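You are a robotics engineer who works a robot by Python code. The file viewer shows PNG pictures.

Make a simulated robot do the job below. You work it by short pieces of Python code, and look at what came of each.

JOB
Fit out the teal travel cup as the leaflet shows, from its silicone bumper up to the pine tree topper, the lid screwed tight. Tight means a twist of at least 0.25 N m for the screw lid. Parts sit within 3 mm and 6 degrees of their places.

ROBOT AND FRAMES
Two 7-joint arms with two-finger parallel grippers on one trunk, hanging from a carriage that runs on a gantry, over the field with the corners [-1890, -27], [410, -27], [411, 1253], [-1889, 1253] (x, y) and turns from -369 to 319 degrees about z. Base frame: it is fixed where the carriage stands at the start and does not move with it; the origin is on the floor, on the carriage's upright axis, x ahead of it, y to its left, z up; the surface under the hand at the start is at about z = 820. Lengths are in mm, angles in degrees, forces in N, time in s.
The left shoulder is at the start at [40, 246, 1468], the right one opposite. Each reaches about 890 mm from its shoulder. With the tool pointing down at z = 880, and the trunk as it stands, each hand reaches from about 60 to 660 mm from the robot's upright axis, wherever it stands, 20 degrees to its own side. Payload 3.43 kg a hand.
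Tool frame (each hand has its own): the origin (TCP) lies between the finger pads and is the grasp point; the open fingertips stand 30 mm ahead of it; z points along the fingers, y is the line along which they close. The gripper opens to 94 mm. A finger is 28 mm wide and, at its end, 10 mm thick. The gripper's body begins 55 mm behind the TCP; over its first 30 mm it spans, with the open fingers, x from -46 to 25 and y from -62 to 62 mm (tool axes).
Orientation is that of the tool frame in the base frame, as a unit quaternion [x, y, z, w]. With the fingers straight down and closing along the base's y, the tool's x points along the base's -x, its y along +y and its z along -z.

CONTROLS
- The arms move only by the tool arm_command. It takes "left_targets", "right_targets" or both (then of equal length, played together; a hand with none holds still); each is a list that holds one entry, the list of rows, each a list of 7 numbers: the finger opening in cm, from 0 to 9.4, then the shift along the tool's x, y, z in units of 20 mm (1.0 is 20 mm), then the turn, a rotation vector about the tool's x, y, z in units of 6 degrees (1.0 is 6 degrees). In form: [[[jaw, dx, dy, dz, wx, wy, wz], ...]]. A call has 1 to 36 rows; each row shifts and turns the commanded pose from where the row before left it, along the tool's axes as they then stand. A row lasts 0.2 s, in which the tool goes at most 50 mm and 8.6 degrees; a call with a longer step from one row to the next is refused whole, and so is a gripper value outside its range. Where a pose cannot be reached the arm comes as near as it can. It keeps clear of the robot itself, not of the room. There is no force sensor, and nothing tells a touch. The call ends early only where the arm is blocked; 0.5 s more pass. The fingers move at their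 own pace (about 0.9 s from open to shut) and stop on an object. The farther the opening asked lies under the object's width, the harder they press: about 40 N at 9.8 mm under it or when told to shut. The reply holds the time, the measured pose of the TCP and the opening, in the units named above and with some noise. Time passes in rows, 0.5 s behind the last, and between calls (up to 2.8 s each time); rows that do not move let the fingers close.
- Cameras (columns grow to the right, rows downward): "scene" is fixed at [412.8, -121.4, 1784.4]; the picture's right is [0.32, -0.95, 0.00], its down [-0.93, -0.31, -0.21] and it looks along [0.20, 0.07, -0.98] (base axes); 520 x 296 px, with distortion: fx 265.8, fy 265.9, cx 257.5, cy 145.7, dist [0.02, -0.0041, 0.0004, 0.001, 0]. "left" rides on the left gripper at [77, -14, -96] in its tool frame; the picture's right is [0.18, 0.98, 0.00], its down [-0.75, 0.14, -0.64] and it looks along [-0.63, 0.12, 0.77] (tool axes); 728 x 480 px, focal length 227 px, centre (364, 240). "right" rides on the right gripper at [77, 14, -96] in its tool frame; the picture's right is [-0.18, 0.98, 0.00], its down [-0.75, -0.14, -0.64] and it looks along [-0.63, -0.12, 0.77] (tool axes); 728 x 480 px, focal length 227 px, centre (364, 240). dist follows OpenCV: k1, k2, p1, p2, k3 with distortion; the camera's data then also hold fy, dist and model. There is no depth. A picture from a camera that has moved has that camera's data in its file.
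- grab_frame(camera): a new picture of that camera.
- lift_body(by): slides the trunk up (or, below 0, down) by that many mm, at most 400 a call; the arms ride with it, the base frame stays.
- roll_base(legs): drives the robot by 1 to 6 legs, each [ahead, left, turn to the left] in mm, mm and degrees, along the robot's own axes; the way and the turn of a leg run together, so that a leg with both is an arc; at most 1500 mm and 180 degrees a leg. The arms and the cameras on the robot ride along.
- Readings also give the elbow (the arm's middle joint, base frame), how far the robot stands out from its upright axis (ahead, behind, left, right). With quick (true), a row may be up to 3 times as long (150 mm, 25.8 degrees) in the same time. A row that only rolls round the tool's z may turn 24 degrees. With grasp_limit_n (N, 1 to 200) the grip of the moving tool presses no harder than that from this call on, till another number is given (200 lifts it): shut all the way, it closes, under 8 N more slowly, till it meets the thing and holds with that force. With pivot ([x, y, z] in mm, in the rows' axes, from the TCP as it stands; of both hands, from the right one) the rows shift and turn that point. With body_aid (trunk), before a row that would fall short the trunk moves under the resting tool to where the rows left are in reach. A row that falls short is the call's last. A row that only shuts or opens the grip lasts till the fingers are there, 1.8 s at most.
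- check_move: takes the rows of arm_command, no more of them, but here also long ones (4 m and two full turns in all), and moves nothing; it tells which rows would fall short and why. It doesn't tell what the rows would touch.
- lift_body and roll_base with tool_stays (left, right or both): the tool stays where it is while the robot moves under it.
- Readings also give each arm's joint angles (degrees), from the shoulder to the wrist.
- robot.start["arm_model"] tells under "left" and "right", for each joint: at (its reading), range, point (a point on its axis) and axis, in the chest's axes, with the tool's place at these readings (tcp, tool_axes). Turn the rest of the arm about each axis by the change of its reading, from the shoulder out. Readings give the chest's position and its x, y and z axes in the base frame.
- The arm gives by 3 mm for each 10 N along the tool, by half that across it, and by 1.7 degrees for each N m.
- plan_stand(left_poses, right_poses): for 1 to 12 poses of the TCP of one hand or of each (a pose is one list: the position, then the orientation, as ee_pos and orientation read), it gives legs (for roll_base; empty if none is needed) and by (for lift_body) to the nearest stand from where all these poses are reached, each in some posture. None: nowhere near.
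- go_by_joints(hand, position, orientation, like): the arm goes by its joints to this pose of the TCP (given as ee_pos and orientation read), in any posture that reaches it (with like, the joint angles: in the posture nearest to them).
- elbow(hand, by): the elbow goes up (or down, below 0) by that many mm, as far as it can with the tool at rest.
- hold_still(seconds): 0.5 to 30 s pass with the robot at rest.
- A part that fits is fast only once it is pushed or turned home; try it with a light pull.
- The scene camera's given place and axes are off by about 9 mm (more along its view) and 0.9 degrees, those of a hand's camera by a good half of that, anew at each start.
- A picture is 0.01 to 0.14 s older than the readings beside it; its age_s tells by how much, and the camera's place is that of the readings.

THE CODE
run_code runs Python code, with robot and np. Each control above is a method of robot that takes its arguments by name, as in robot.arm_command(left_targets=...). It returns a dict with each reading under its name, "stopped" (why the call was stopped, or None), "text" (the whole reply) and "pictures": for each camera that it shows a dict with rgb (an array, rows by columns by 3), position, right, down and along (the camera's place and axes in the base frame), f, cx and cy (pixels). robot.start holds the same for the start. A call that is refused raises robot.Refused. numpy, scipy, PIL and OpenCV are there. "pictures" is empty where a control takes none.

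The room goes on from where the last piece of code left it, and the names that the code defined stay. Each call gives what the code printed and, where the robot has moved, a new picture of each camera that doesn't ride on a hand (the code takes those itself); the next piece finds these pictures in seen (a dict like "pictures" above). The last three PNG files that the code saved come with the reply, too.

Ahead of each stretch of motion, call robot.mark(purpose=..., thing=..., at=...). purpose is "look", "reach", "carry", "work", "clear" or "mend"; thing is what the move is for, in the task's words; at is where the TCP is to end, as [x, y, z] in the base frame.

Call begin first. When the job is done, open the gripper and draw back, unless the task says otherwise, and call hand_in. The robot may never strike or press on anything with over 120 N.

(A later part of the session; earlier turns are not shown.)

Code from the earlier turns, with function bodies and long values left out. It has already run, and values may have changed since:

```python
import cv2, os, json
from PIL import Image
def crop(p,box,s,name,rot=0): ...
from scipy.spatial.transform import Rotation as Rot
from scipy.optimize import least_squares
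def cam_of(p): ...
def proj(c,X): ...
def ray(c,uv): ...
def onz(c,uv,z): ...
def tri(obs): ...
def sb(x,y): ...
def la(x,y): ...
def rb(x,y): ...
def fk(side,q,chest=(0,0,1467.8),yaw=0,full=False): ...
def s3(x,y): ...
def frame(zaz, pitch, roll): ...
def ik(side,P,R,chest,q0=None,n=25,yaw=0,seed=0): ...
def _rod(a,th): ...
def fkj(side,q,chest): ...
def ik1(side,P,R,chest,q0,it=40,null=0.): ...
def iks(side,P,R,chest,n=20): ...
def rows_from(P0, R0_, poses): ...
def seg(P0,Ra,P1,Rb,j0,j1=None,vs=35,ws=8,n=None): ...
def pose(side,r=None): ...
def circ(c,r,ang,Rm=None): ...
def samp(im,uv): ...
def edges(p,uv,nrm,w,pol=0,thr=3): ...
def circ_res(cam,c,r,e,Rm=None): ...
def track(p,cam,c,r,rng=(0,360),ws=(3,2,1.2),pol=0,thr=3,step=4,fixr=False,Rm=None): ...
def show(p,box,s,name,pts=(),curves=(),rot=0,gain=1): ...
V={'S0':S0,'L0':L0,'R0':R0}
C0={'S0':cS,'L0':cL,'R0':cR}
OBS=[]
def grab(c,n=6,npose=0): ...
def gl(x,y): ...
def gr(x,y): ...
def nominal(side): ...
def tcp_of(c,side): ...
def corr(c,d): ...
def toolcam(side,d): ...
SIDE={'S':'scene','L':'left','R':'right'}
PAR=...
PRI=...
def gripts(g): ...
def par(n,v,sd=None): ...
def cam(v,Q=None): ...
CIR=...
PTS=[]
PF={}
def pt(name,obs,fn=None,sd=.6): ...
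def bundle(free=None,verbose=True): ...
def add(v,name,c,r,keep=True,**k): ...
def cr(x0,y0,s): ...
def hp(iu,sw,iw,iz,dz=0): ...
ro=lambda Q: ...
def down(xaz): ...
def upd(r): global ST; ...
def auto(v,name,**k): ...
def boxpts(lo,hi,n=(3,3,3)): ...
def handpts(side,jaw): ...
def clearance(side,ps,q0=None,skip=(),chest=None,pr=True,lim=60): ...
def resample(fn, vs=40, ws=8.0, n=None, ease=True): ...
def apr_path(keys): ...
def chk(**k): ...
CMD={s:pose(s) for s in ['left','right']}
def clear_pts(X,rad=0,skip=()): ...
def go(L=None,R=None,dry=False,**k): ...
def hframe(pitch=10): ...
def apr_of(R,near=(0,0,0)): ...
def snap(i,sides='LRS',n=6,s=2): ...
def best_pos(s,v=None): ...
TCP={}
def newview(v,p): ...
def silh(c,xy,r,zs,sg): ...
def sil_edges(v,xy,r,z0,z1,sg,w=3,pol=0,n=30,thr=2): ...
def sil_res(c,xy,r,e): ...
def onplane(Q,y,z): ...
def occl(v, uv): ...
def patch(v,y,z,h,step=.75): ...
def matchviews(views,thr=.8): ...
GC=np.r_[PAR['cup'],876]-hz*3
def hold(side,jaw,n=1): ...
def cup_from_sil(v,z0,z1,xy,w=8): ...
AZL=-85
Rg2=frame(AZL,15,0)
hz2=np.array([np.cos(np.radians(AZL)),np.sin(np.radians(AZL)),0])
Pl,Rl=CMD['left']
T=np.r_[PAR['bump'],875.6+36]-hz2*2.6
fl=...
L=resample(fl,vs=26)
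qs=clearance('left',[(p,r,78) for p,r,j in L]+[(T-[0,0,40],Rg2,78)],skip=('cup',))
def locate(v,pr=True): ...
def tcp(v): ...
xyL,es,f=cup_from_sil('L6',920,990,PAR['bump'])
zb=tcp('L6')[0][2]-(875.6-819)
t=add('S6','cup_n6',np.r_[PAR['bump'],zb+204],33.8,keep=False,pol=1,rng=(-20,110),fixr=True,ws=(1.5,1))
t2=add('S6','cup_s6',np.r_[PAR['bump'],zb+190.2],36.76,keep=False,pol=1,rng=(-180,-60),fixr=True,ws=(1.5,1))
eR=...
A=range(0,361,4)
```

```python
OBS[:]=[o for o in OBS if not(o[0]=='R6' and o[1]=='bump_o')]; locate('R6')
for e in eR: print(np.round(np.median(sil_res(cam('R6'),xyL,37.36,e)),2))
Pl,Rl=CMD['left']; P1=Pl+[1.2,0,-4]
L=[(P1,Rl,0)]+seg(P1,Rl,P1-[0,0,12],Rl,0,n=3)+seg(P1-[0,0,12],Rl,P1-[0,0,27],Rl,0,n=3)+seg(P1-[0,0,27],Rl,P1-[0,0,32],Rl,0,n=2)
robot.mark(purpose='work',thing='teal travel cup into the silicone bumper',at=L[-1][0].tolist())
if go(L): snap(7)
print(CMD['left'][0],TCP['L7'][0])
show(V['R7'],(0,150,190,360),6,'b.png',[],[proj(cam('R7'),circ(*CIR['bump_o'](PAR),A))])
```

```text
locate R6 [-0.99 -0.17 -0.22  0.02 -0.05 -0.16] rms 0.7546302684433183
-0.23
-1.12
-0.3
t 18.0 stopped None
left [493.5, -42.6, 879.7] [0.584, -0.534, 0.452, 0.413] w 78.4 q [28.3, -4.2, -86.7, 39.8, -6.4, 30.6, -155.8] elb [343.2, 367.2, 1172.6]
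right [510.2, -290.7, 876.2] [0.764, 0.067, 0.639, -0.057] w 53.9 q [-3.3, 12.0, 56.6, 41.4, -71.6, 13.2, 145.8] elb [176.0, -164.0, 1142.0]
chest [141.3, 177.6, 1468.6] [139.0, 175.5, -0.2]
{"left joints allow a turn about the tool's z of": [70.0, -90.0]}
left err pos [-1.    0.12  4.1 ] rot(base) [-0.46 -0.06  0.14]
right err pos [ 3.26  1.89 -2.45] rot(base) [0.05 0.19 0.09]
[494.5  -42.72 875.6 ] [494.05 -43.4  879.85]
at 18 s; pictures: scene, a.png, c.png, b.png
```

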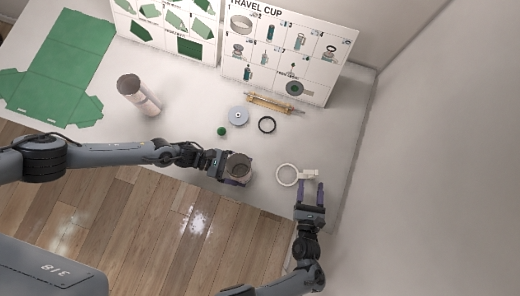

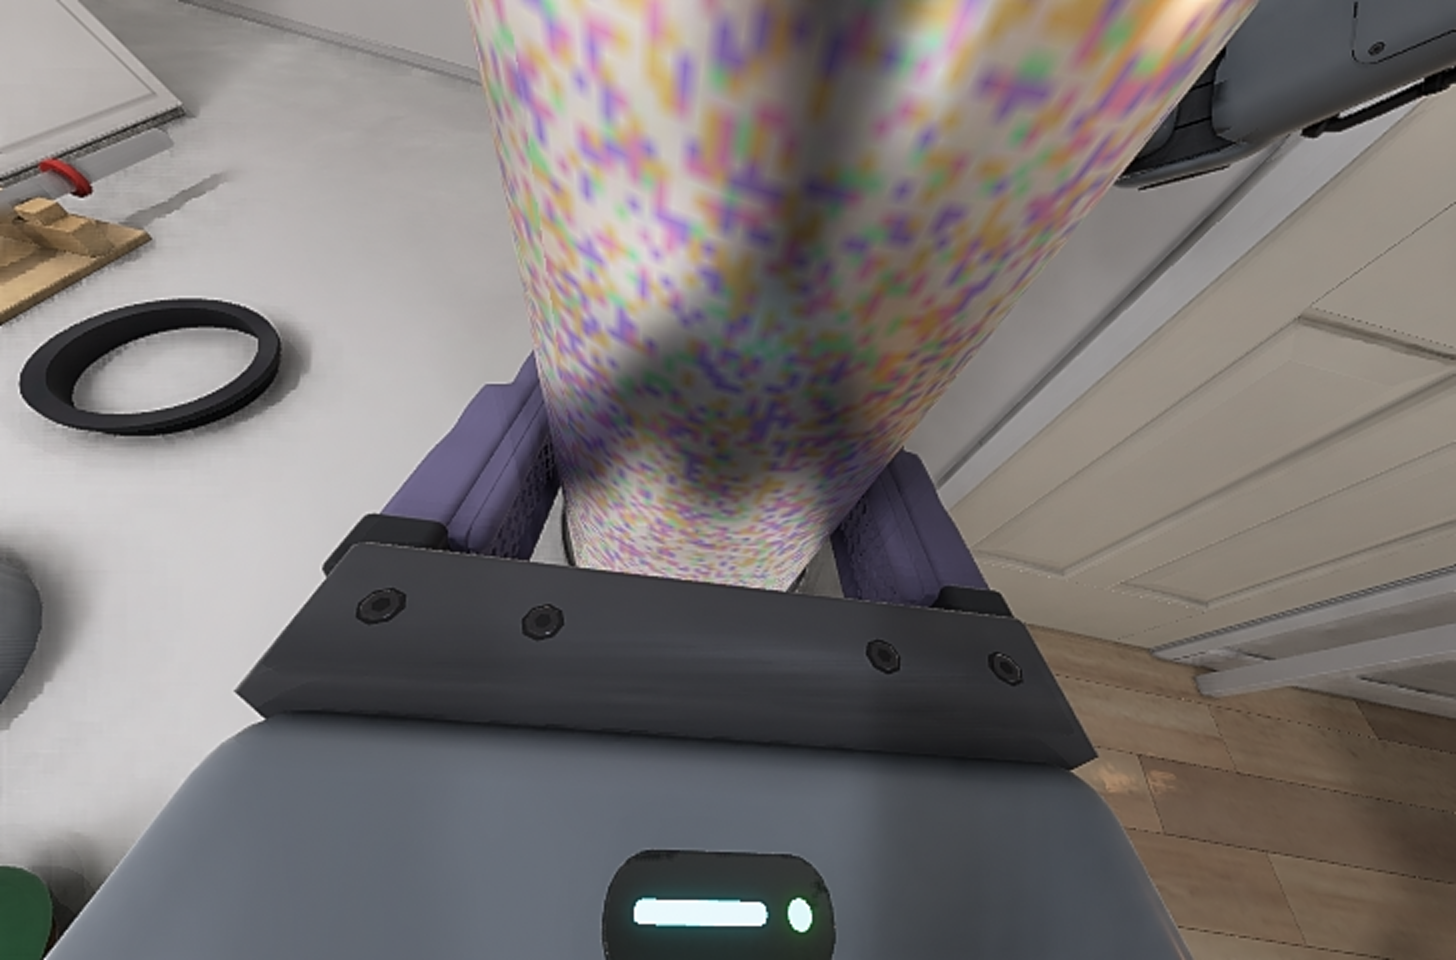

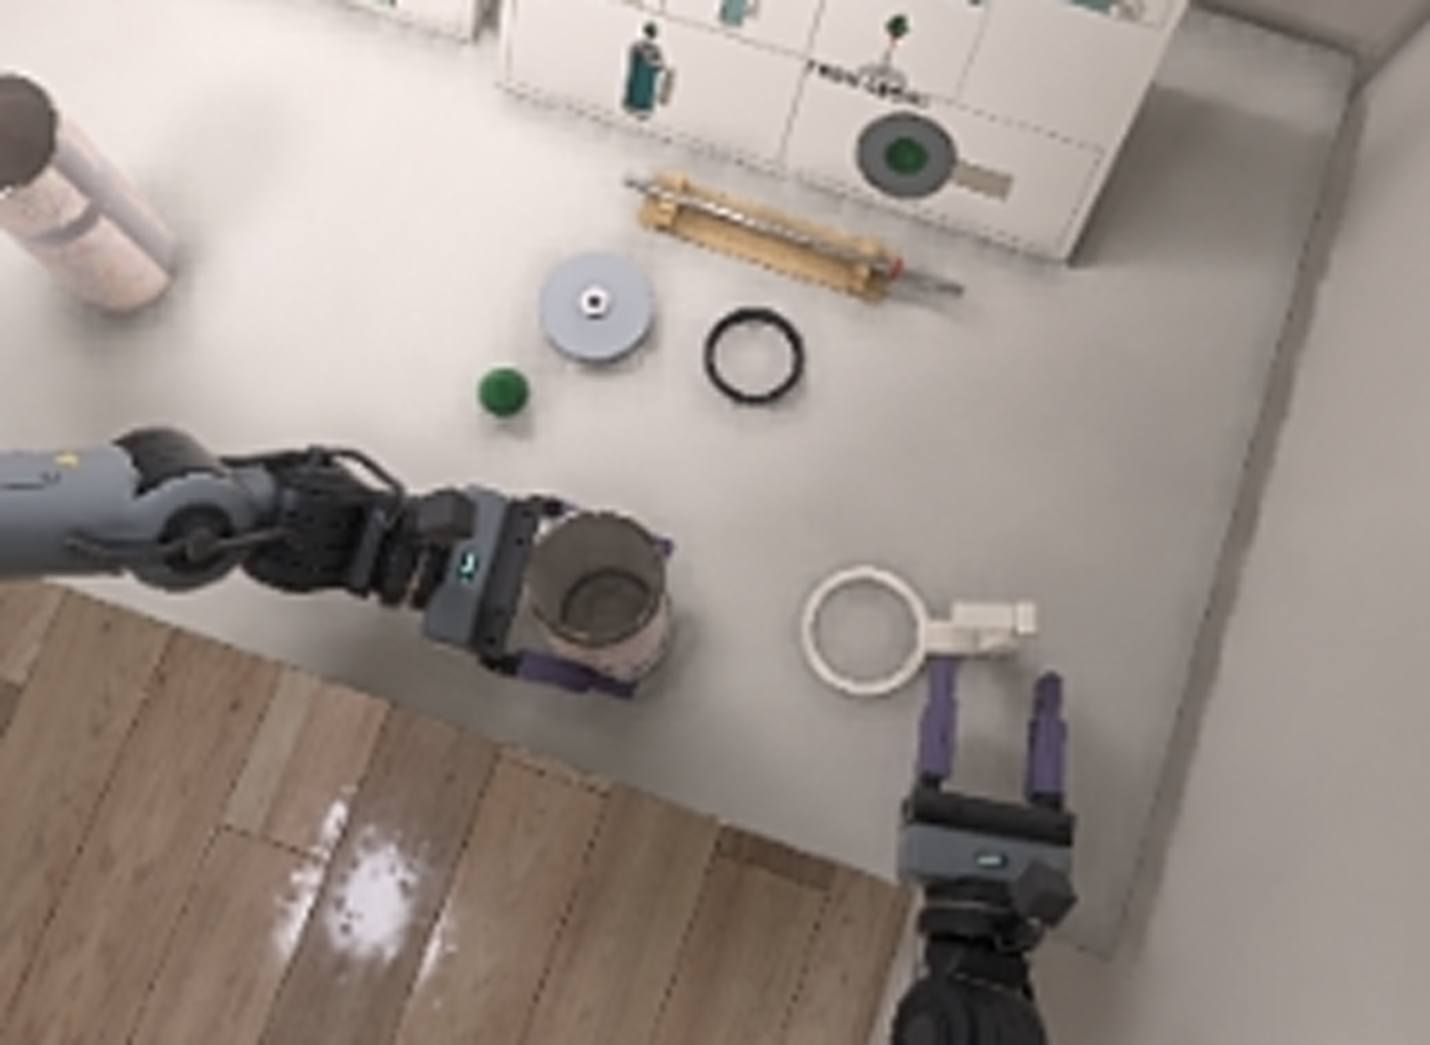

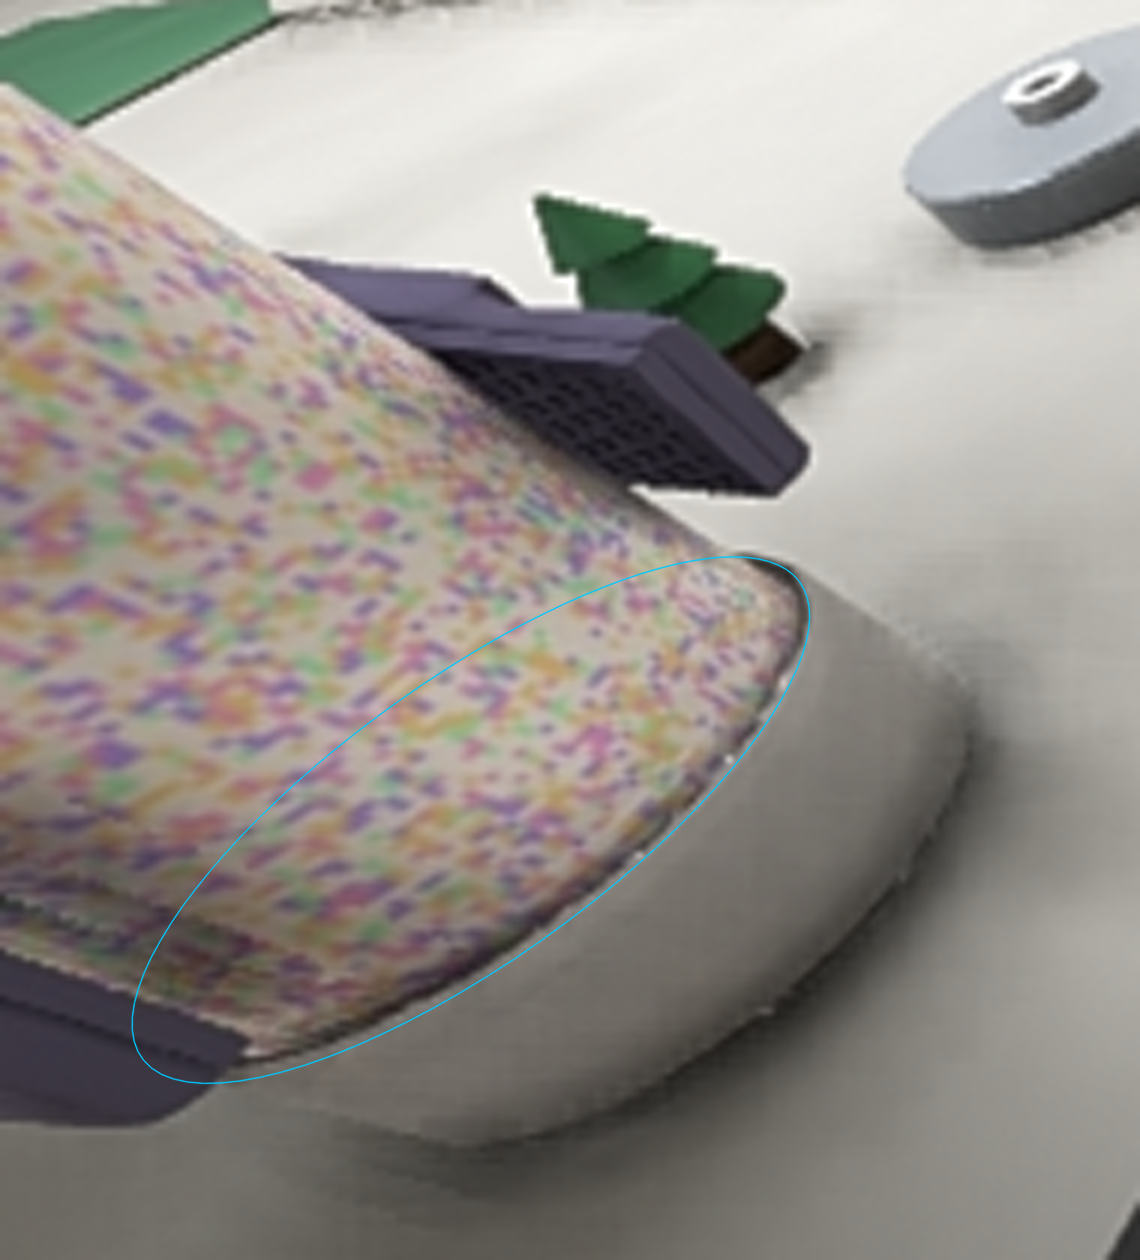

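```python
Pl,Rl=CMD['left']
robot.mark(purpose='work',thing='teal travel cup into the silicone bumper',at=(Pl-[0,0,3]).tolist())
go([(Pl-[0,0,3],Rl,0)]); snap(8,'LR')
print(TCP['L8'][0])
def shift(va,vb,box,m=12):
    x0,y0,x1,y1=box; T=V[va]['f32'][y0:y1,x0:x1].astype(np.float32); I=V[vb]['f32'][y0-m:y1+m,x0-m:x1+m].astype(np.float32)
    M=cv2.matchTemplate(I,T,cv2.TM_CCOEFF_NORMED); _,mx,_,(j,i)=cv2.minMaxLoc(M)
    if i in(0,M.shape[0]-1) or j in (0,M.shape[1]-1): return np.array([j-m,i-m,mx])
    return np.array([j-m+.5*(M[i,j-1]-M[i,j+1])/(M[i,j-1]-2*M[i,j]+M[i,j+1]),i-m+.5*(M[i-1,j]-M[i+1,j])/(M[i-1,j]-2*M[i,j]+M[i+1,j]),mx])
print('cup pattern in R',shift('R7','R8',(40,230,80,270)),'bg',shift('R7','R8',(150,150,270,190)))
print('cup pattern in L',shift('L6','L7',(330,100,450,160)),shift('L7','L8',(330,100,450,160)))
show(V['L7'],(0,130,160,235),9,'a.png',gain=2.5)
show(V['R3'],(210,140,280,190),18,'b.png',gain=2.5)
```

```text
t 18.5 stopped None
left [493.6, -42.8, 879.6] [0.583, -0.533, 0.452, 0.414] w 78.4 q [28.3, -4.4, -86.8, 39.4, -6.4, 30.9, -155.7] elb [341.9, 368.9, 1174.9]
right [510.3, -290.5, 876.2] [0.764, 0.067, 0.639, -0.057] w 53.9 q [-3.3, 12.0, 56.6, 41.4, -71.6, 13.2, 145.8] elb [176.0, -164.0, 1142.0]
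chest [141.3, 177.7, 1468.6] [139.0, 175.5, -0.2]
{"left joints allow a turn about the tool's z of": [70.0, -90.0]}
left err pos [-0.9  -0.08  7.  ] rot(base) [-0.62 -0.    0.09]
right err pos [ 3.36  2.09 -2.45] rot(base) [0.05 0.19 0.09]
[493.79 -43.8  879.  ]
cup pattern in R [0.57 0.02 0.97] bg [0.1  0.05 1.  ]
cup pattern in L [ 0.61 -3.59  1.  ] [ 0.23 -1.21  1.  ]
at 18 s; pictures: scene, a.png, b.png
```

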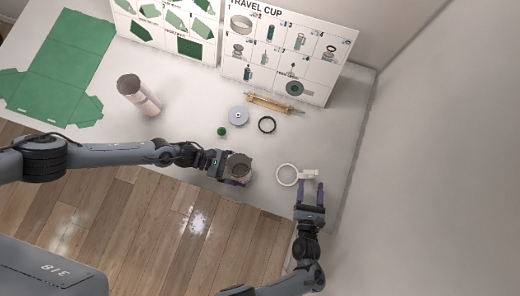

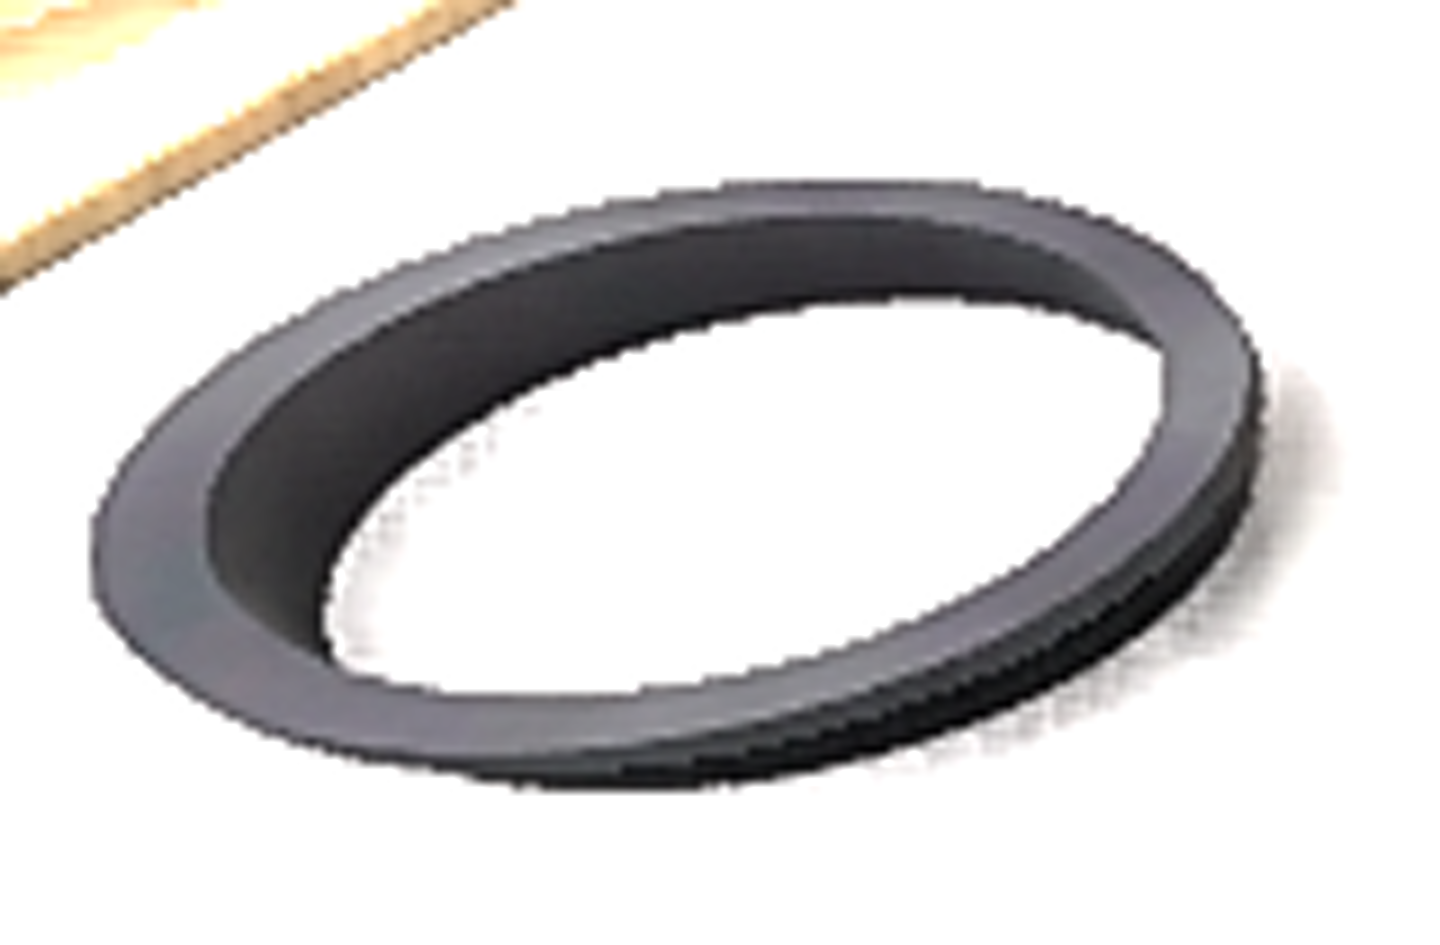

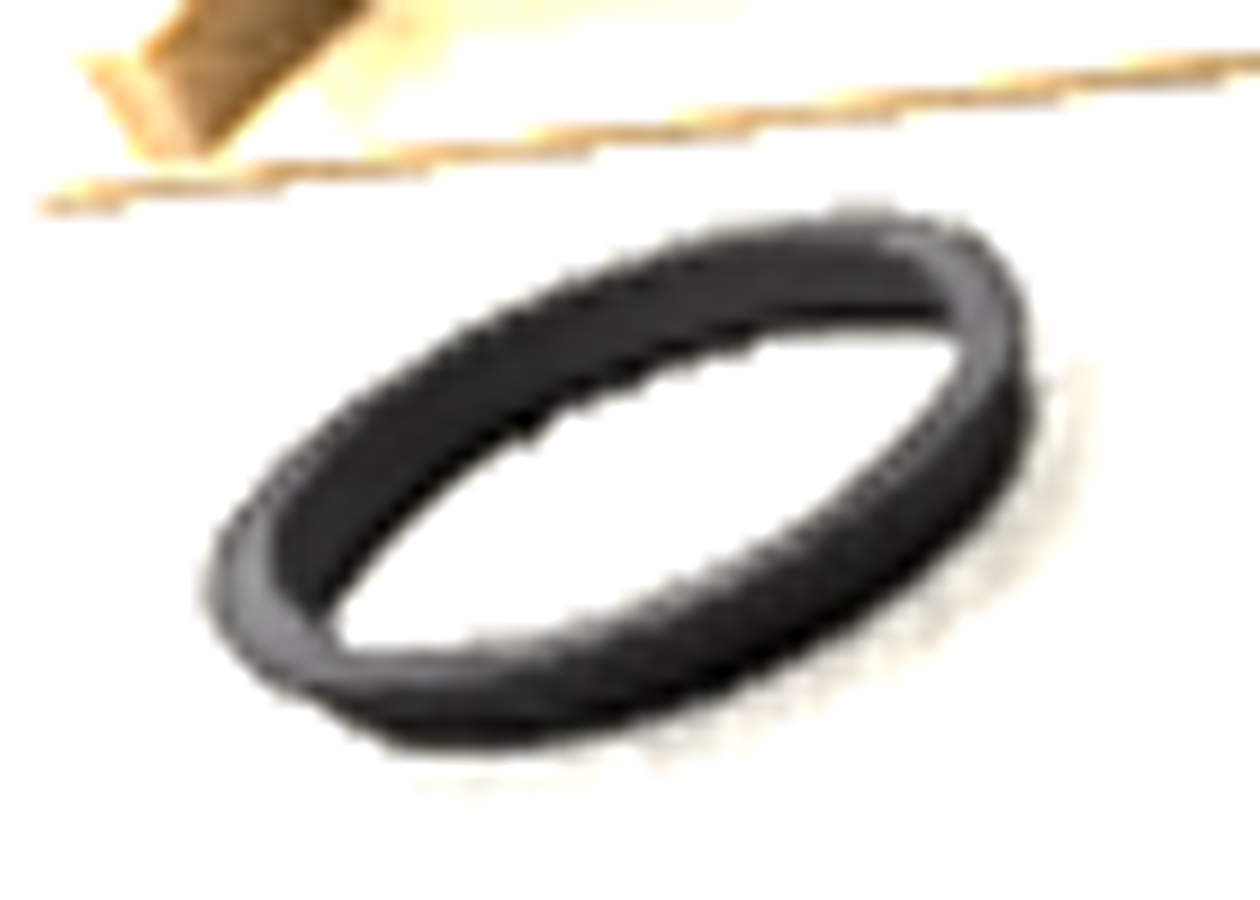

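```python
Pl,Rl=CMD['left']
robot.mark(purpose='work',thing='light pull on the cup in its bumper',at=[494.5,-42.7,885])
go(seg(Pl,Rl,Pl+[0,0,12.5],Rl,0,n=2)); snap(9,'LR')
print(TCP['L9'][0])
print('cup pattern in R',shift('R8','R9',(40,230,80,270)),'bumper',shift('R8','R9',(110,285,170,335)))
print('cup pattern in L',shift('L6','L9',(330,100,450,160)))
Image.fromarray(np.hstack([cv2.resize(V[v]['rgb'][200:360,0:180],None,fx=4,fy=4,interpolation=cv2.INTER_CUBIC) for v in ['R8','R9']])).save('b.png'); os.remove('a.png')
```

```text
t 19.2 stopped None
left [493.7, -43.2, 885.2] [0.586, -0.536, 0.448, 0.411] w 78.4 q [28.5, -2.5, -86.7, 43.2, -6.8, 28.3, -155.4] elb [345.3, 378.3, 1171.2]
right [509.9, -291.0, 876.4] [0.764, 0.067, 0.639, -0.057] w 53.9 q [-3.4, 11.9, 56.7, 41.7, -71.6, 13.1, 145.9] elb [178.2, -164.3, 1143.5]
chest [141.2, 177.4, 1468.2] [139.0, 175.4, -0.2]
{"left joints allow a turn about the tool's z of": [70.0, -110.0]}
left err pos [-0.8  -0.48  0.1 ] rot(base) [0.12 0.09 0.04]
right err pos [ 2.96  1.59 -2.25] rot(base) [0.05 0.19 0.09]
[493.8  -42.56 884.1 ]
cup pattern in R [-9.42 -3.91  0.9 ] bumper [-0.73 -1.76  0.96]
cup pattern in L [ 0.15 -0.77  1.  ]
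at 19 s; pictures: scene, b.png
```

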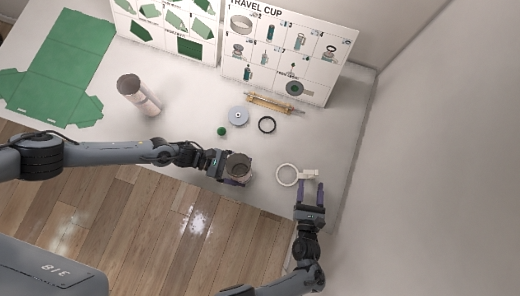

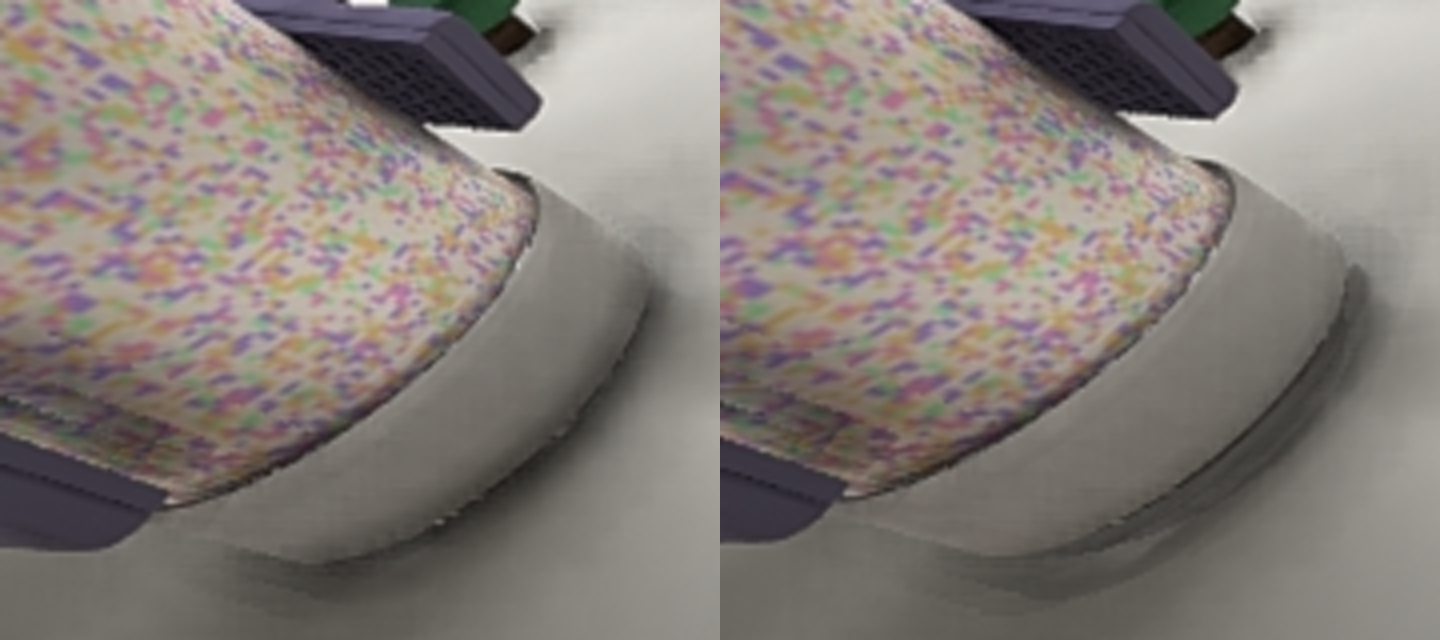

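```python
auto('R9','lid_o'); auto('R9','seal_o',pol=1,rng=(-40,110)); auto('R9','ring_o',pol=-1,rng=(40,170)); matchviews(['R9'],.9); locate('R9'); print(tcp('R9')[0])
Pa=(tcp('R9')[0]+TCP['R9'][0]+tcp('R3')[0])/3; print(Pa)
CMD['right']=(Pa,CMD['right'][1]); Pr,Rr=CMD['right']; Pl,Rl=CMD['left']
bar,_,_=hframe(); G=bar+[0,0,49]-Rr[:,2]*14; print(bar,G)
R=seg(Pr,Rr,G,Rr,54,40,n=3)
L=seg(Pl,Rl,Pl-[0,0,6],Rl,0,n=3)
clearance('right',R,skip=('bar','stub'))
robot.mark(purpose='reach',thing='handle ring',at=G.tolist())
if go(L,R): snap(10)
```

```text
R9 lid_o [691.78  37.65 833.53] 38.64 0.29 81 90
R9 seal_o [695.37 -76.11 828.22] 33.77 0.16 38 38
R9 ring_o [ 543.04 -205.2   824.62] 41.79 0.11 32 33
fin R9:1.00(-0.1,0.1)
top 
s5 R9:0.99(-0.1,0.1)
s6 R9:0.99(-0.0,-0.0)
t7 R9:1.00(0.1,-0.0)
ti 
s4 
s3 
s2 
s1 
n5 R9:0.98(-0.1,0.2)
locate R9 [-0.82  0.09 -0.07  0.02 -0.04 -0.15] rms 0.7684783546581861
[ 509.26 -291.82  876.35]
[ 509.65 -291.83  876.49]
[ 564.53 -281.92  818.97] [ 550.96 -284.32  870.4 ]
right hand-table 16@2; wrist-table 23@2; arm-wall 24@0; hand-ring 28@2; arm-table 38@2; wrist-wall 49@0; hand-wall 55@0
t 20.3 stopped None
left [492.7, -42.1, 880.9] [0.585, -0.535, 0.45, 0.411] w 78.4 q [28.3, -3.6, -86.9, 40.9, -6.4, 29.7, -155.6] elb [342.7, 369.1, 1172.4]
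right [549.3, -285.3, 872.6] [0.763, 0.067, 0.64, -0.057] w 39.6 q [1.6, 13.9, 53.1, 35.2, -68.3, 14.0, 144.0] elb [208.1, -174.4, 1146.8]
chest [141.2, 177.6, 1468.5] [139.0, 175.5, -0.2]
{"left joints allow a turn about the tool's z of": [80.0, -100.0], "right joints allow a turn about the tool's z of": [50.0, -360.0]}
left err pos [-1.8   0.62  1.8 ] rot(base) [-0.1  -0.05  0.14]
right err pos [-1.66 -0.98  2.2 ] rot(base) [0.07 0.03 0.1 ]
at 20 s; pictures: scene, a.png, b.png, c.png
```

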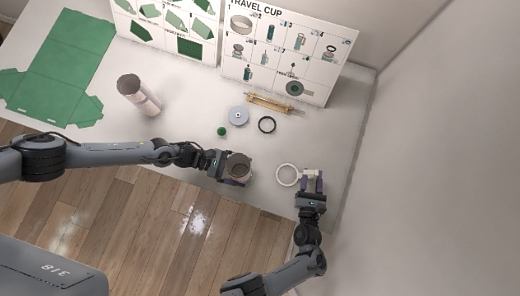

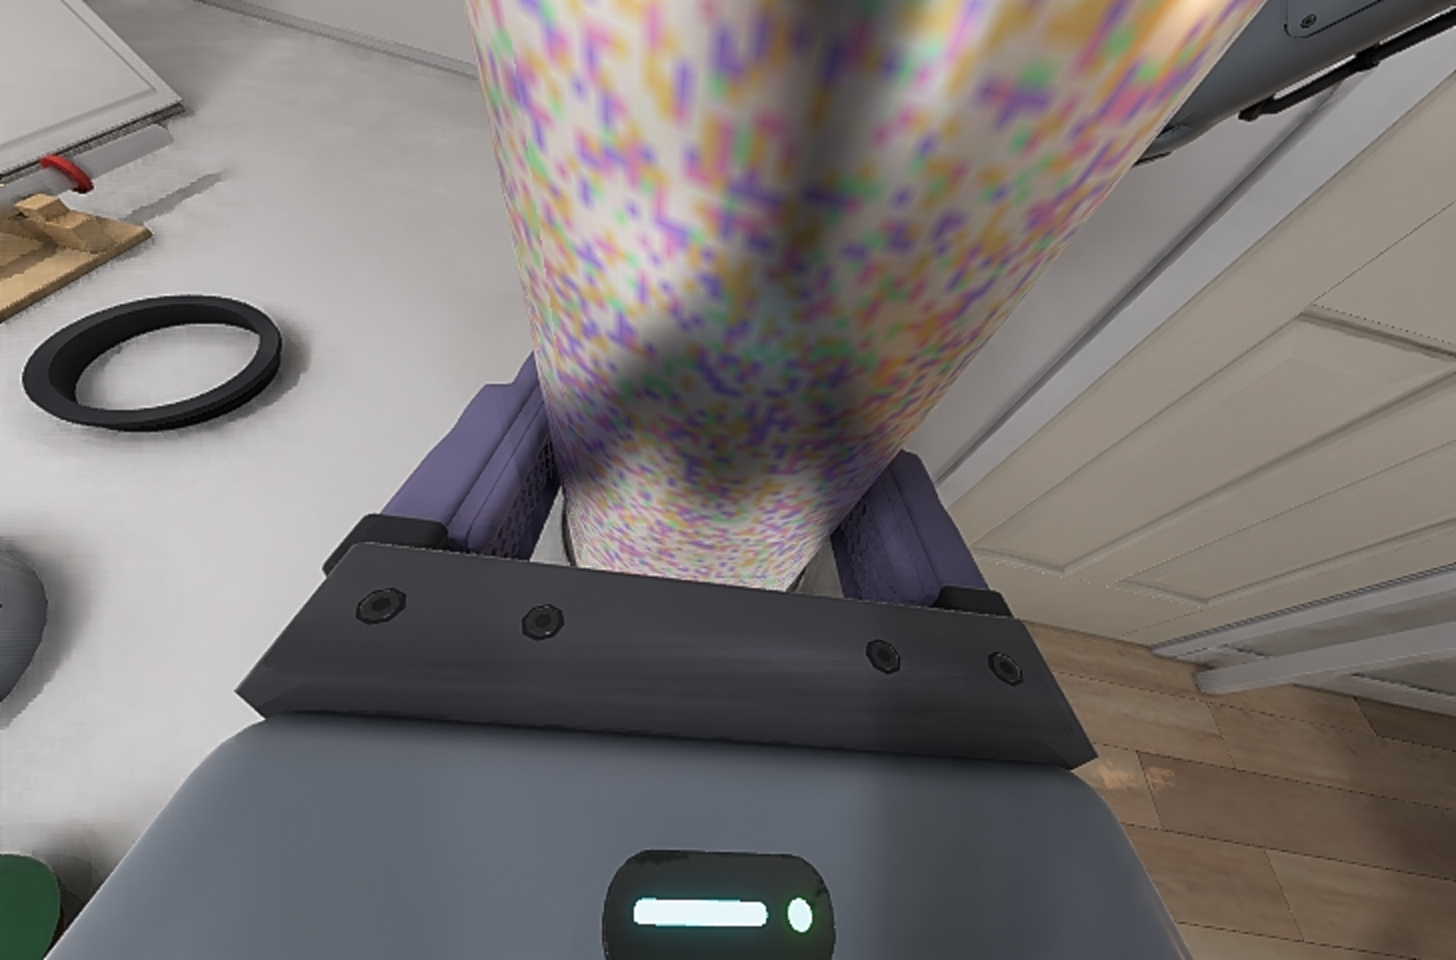

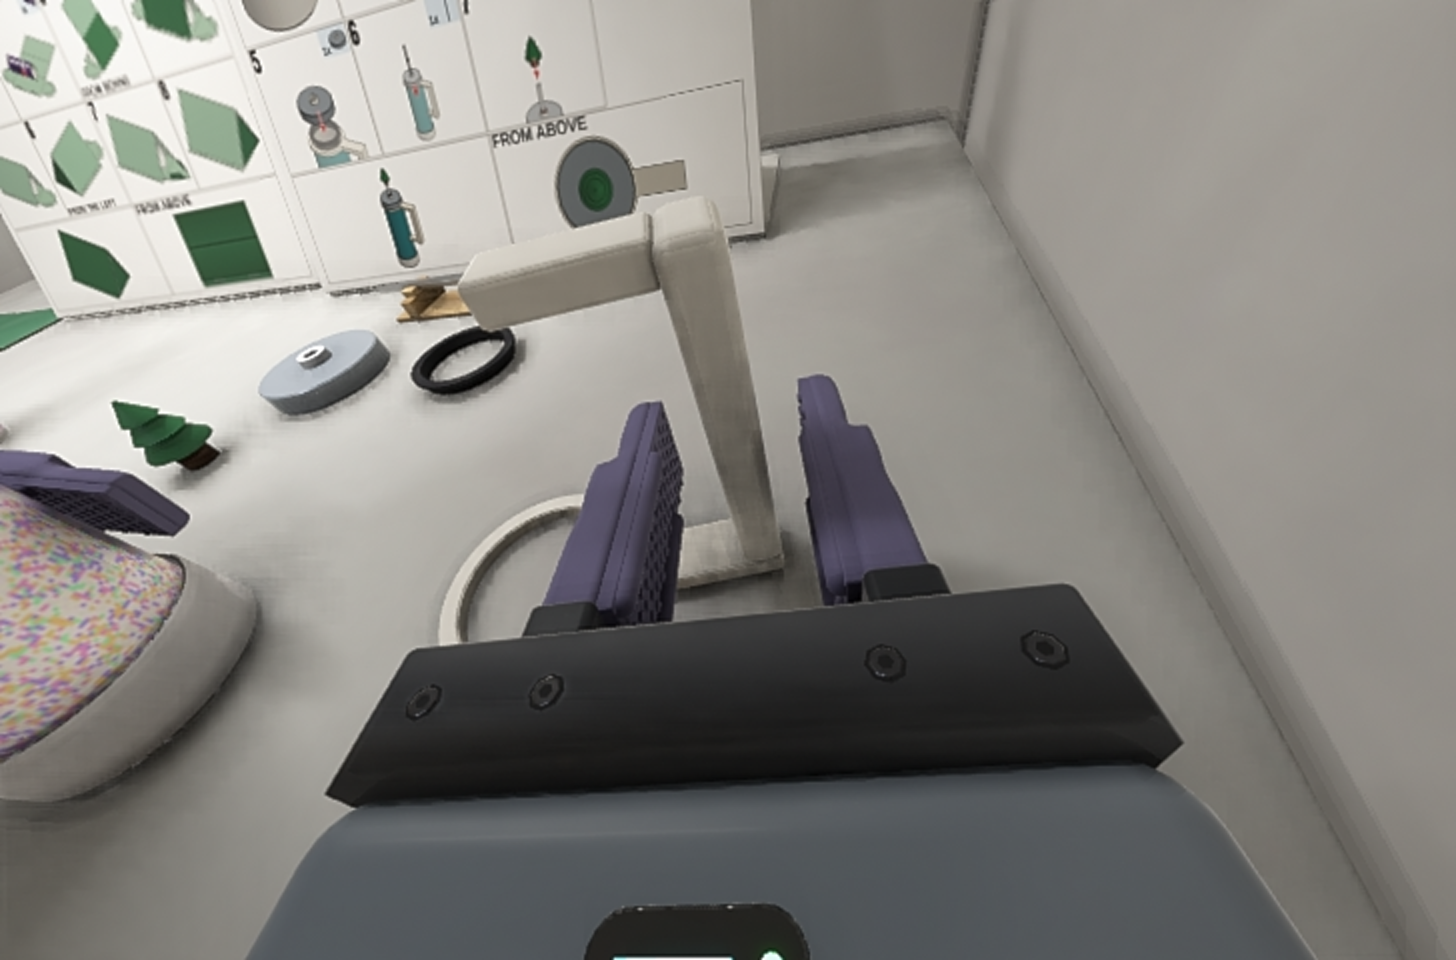

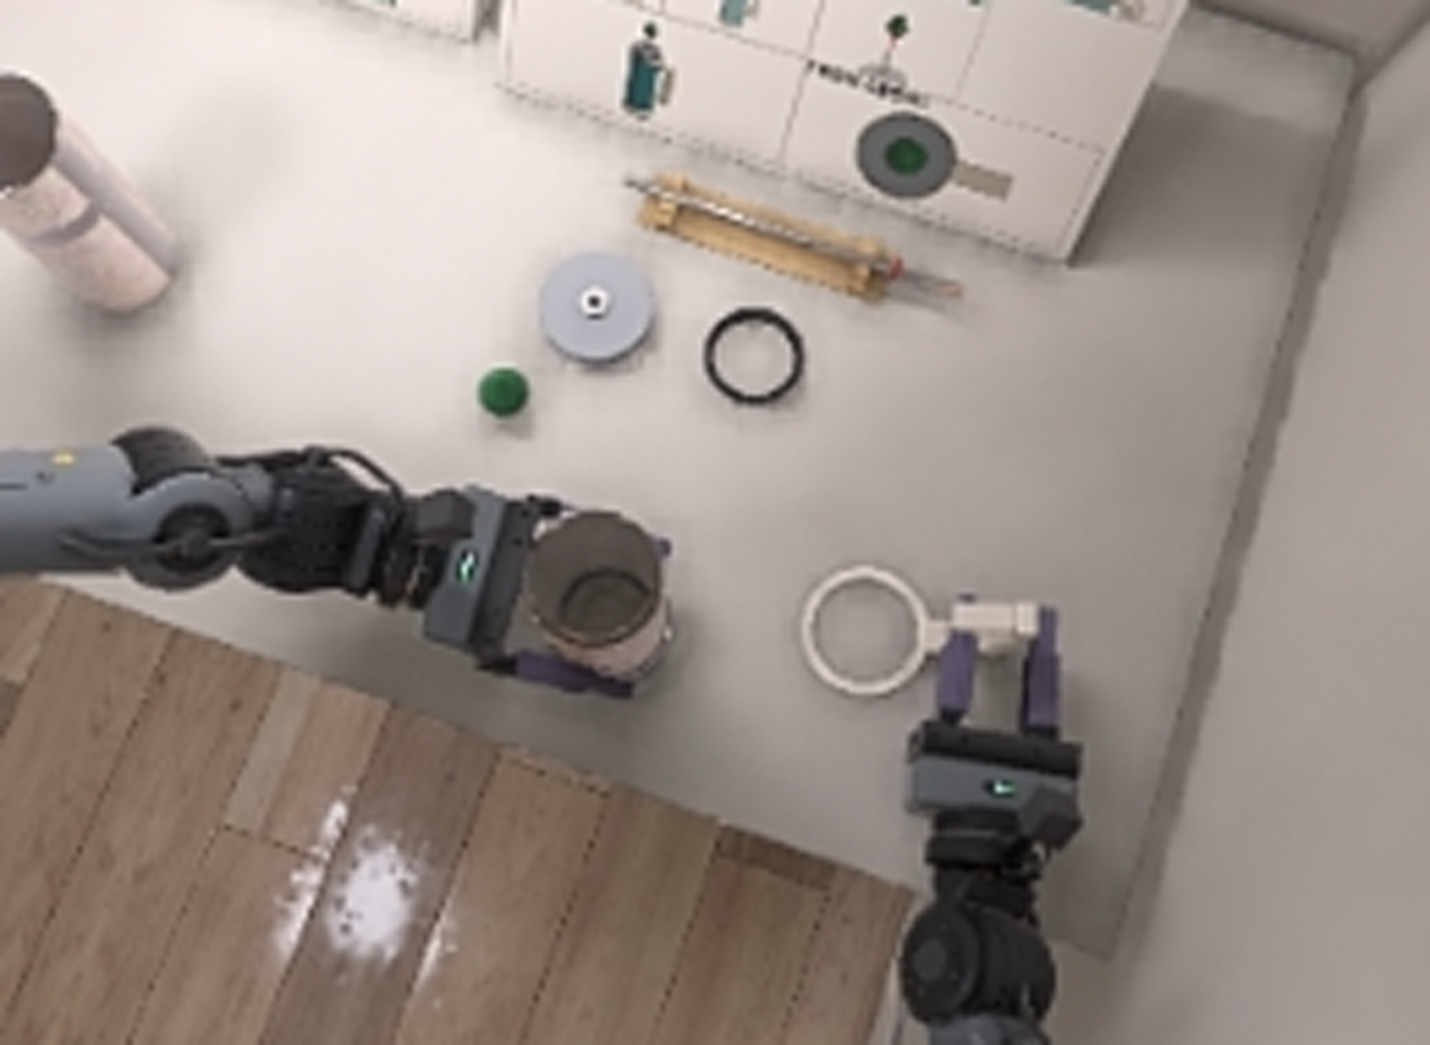

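```python
CMD['right']=(CMD['right'][0]-(Pa-np.array([506.94,-292.59,878.65])),CMD['right'][1])
CMD['left']=(CMD['left'][0]-(np.array([513.1,163.7,875.6])-GC),CMD['left'][1])
auto('R10','lid_o'); auto('R10','ring_o',pol=-1,rng=(10,130)); matchviews(['R10'],.9); locate('R10'); print(tcp('R10')[0],CMD['right'][0])
robot.mark(purpose='reach',thing='handle ring',at=G.tolist())
go(R=hold('right',0)); snap(11,'RS')
show(V['R10'],(210,80,420,340),4.5,'c.png')
```

```text
R10 lid_o [691.9   36.86 833.53] 38.83 0.25 85 90
R10 ring_o [ 542.95 -205.11  824.62] 41.6 0.13 30 30
fin R10:1.00(-0.9,0.1)
top R10:0.91(-0.4,1.7)
s5 R10:0.99(-1.0,-0.1)
s6 R10:0.99(-0.8,-0.1)
t7 R10:0.99(-0.5,-0.2)
ti 
s4 
s3 
s2 
s1 
n5 R10:0.98(-1.2,-0.2)
locate R10 [-0.8   0.06 -0.05  0.02 -0.08 -0.1 ] rms 1.0454284590734675
[ 548.98 -285.33  871.74] [ 548.24 -285.08  872.57]
t 21.0 stopped None
left [492.7, -42.3, 880.9] [0.585, -0.536, 0.45, 0.411] w 78.4 q [28.3, -3.6, -86.9, 40.9, -6.4, 29.7, -155.6] elb [342.7, 369.1, 1172.4]
right [549.5, -285.2, 872.6] [0.763, 0.067, 0.64, -0.057] w 17.0 q [1.7, 13.9, 53.1, 35.2, -68.3, 14.0, 144.1] elb [208.5, -172.0, 1148.3]
chest [141.3, 177.5, 1468.4] [139.0, 175.4, -0.2]
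{"right joints allow a turn about the tool's z of": [50.0, -360.0]}
left err pos [0.3  0.88 1.4 ] rot(base) [-0.05 -0.09  0.07]
right err pos [ 1.26 -0.12  0.03] rot(base) [0.07 0.03 0.1 ]
at 21 s; pictures: scene, a.png, b.png, c.png
```

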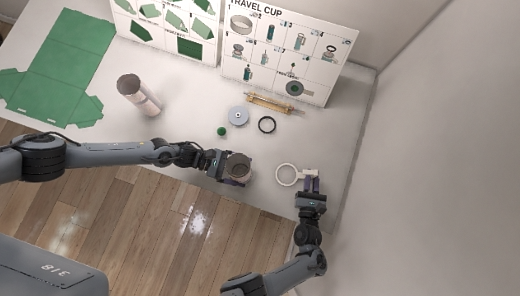

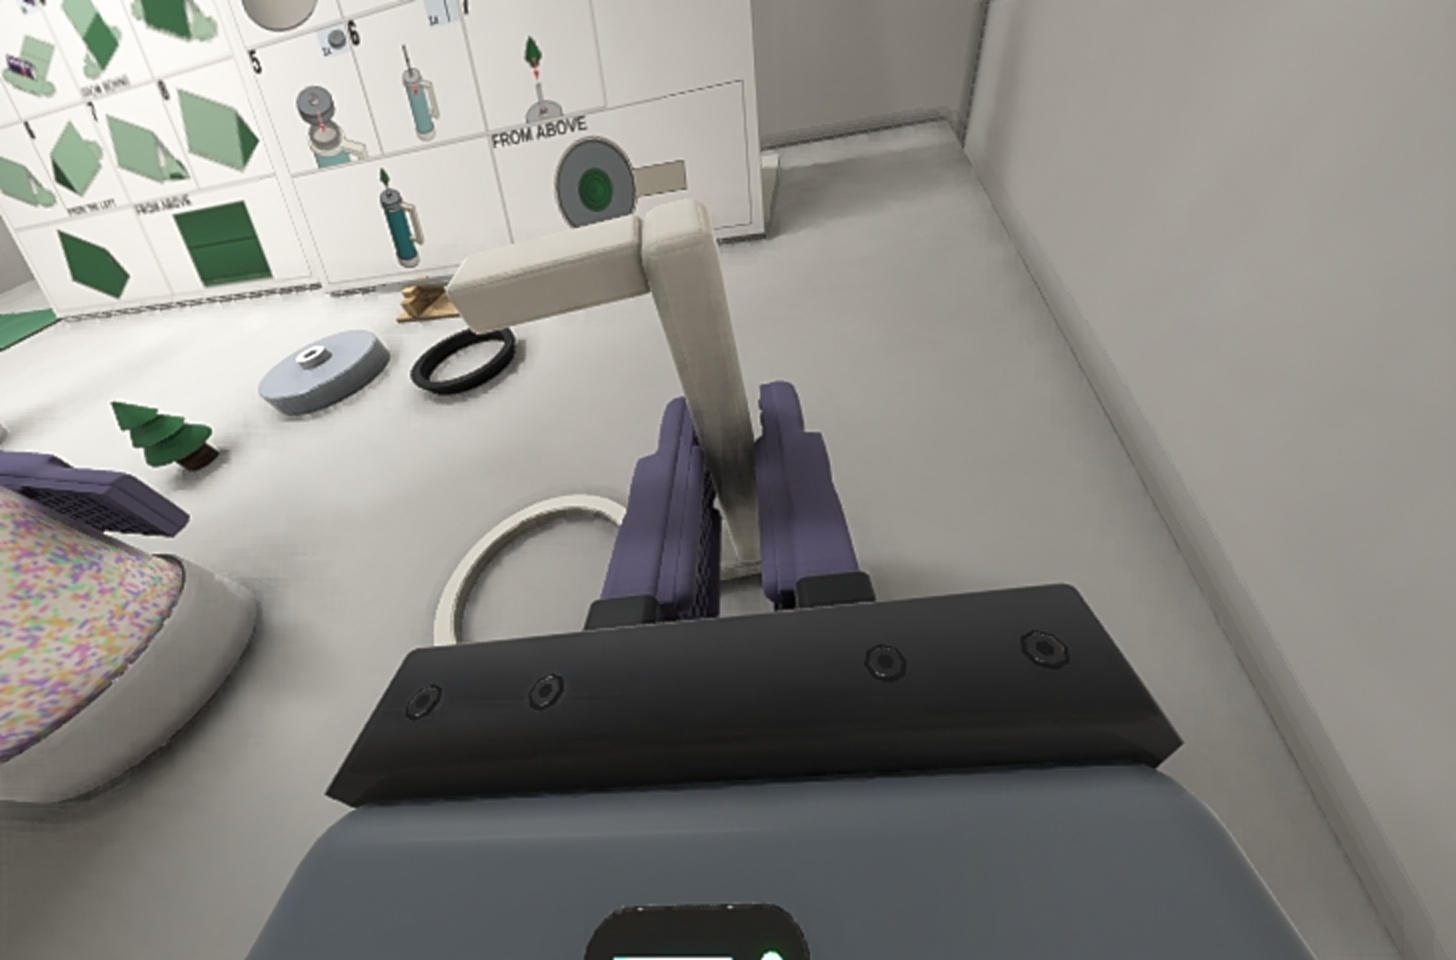

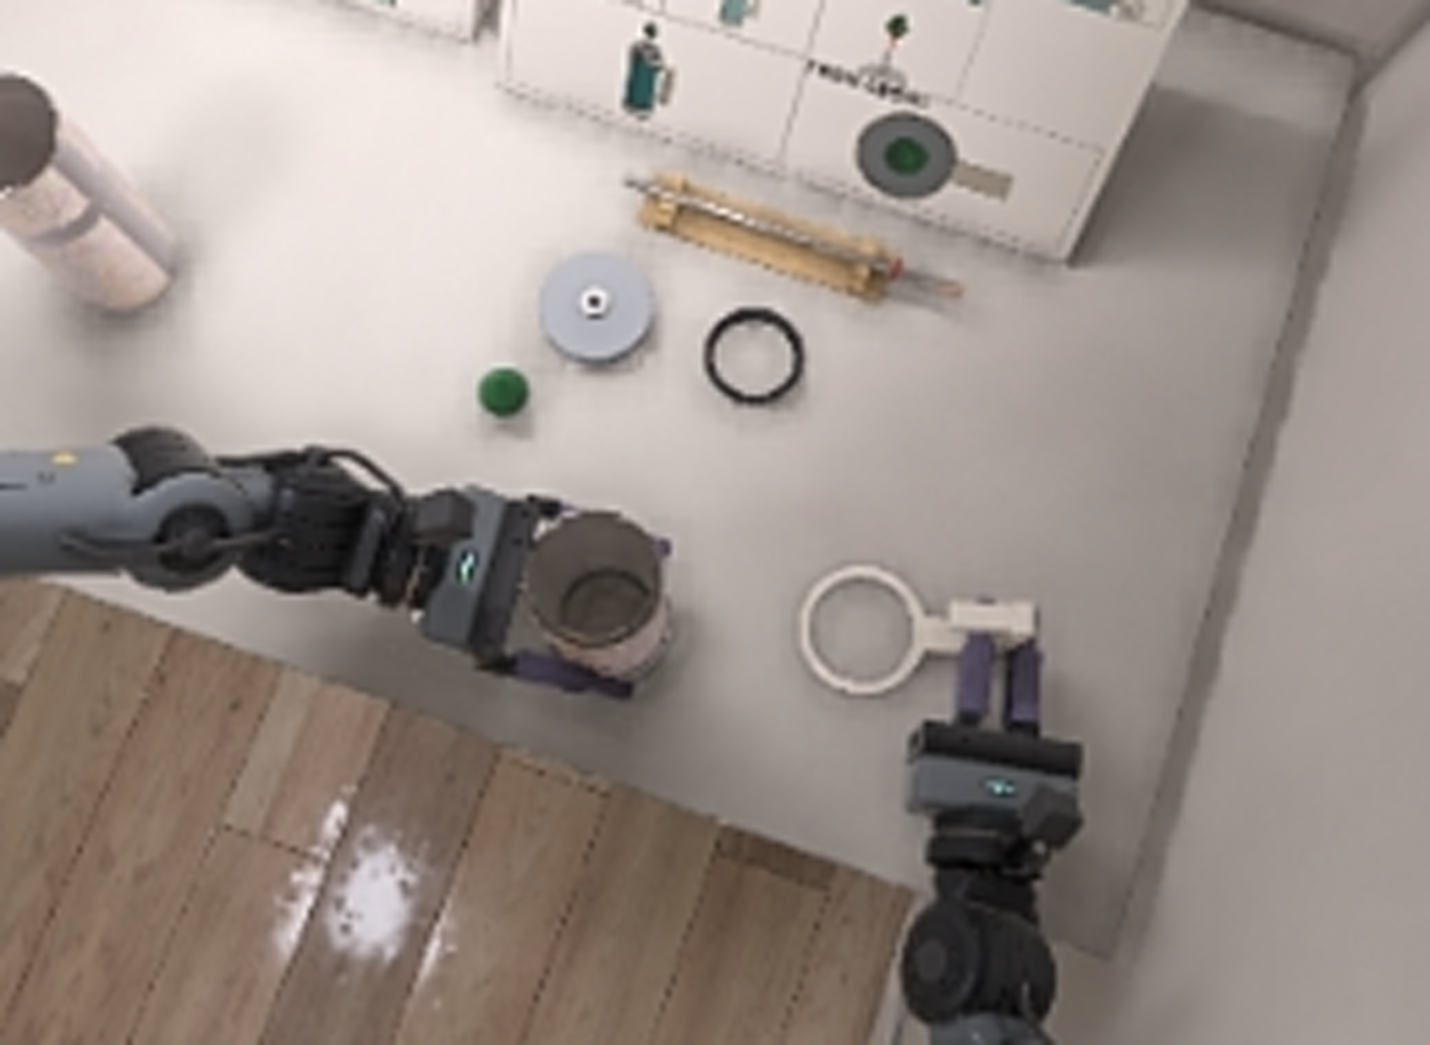

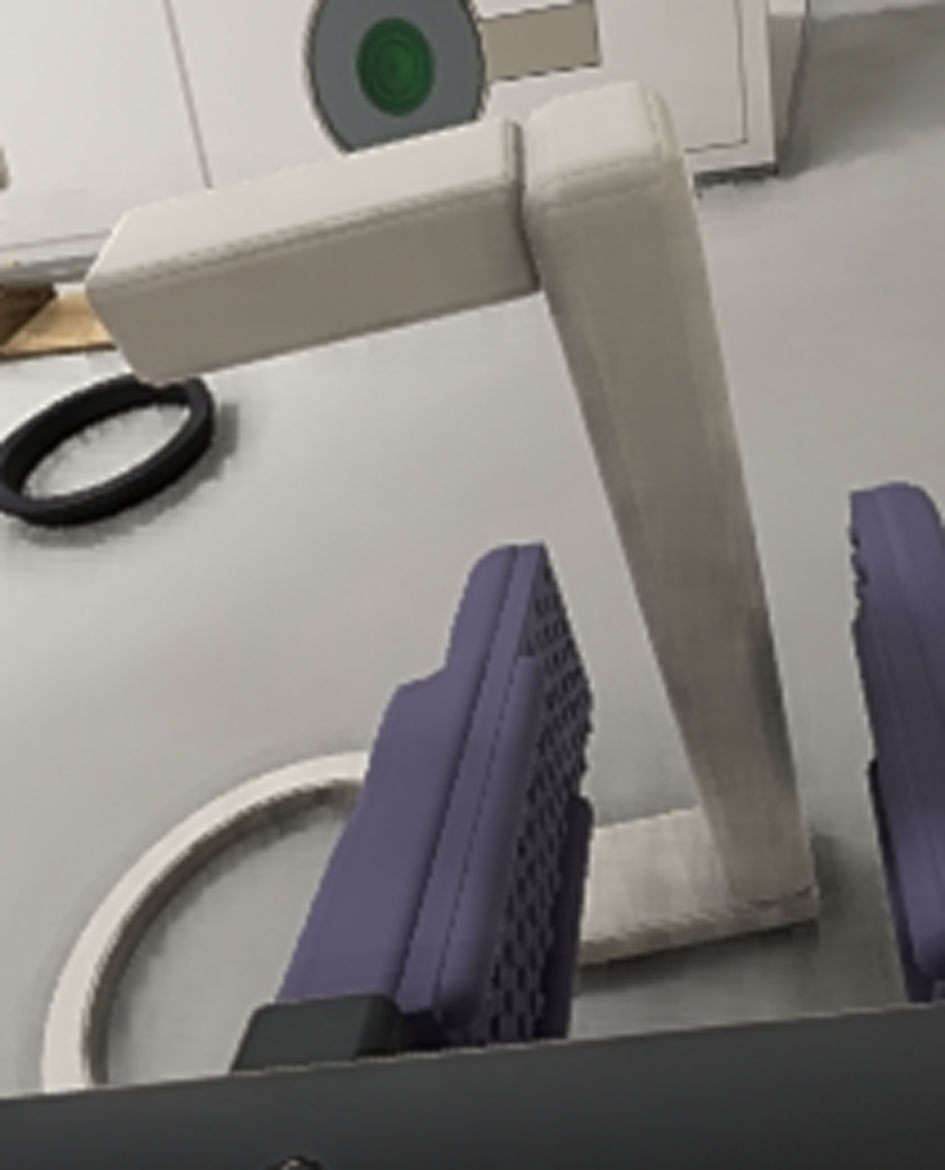

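```python
snap(12,'RS')
print(shift('R11','R12',(230,100,340,160)),shift('R11','R12',(215,245,290,320)))
show(V['R12'],(210,80,460,340),4.5,'a.png',gain=1.3)
```

```text
[ 0.   -0.01  1.  ] [ 0.   -0.01  1.  ]
at 21 s; pictures: b.png, a.png
```

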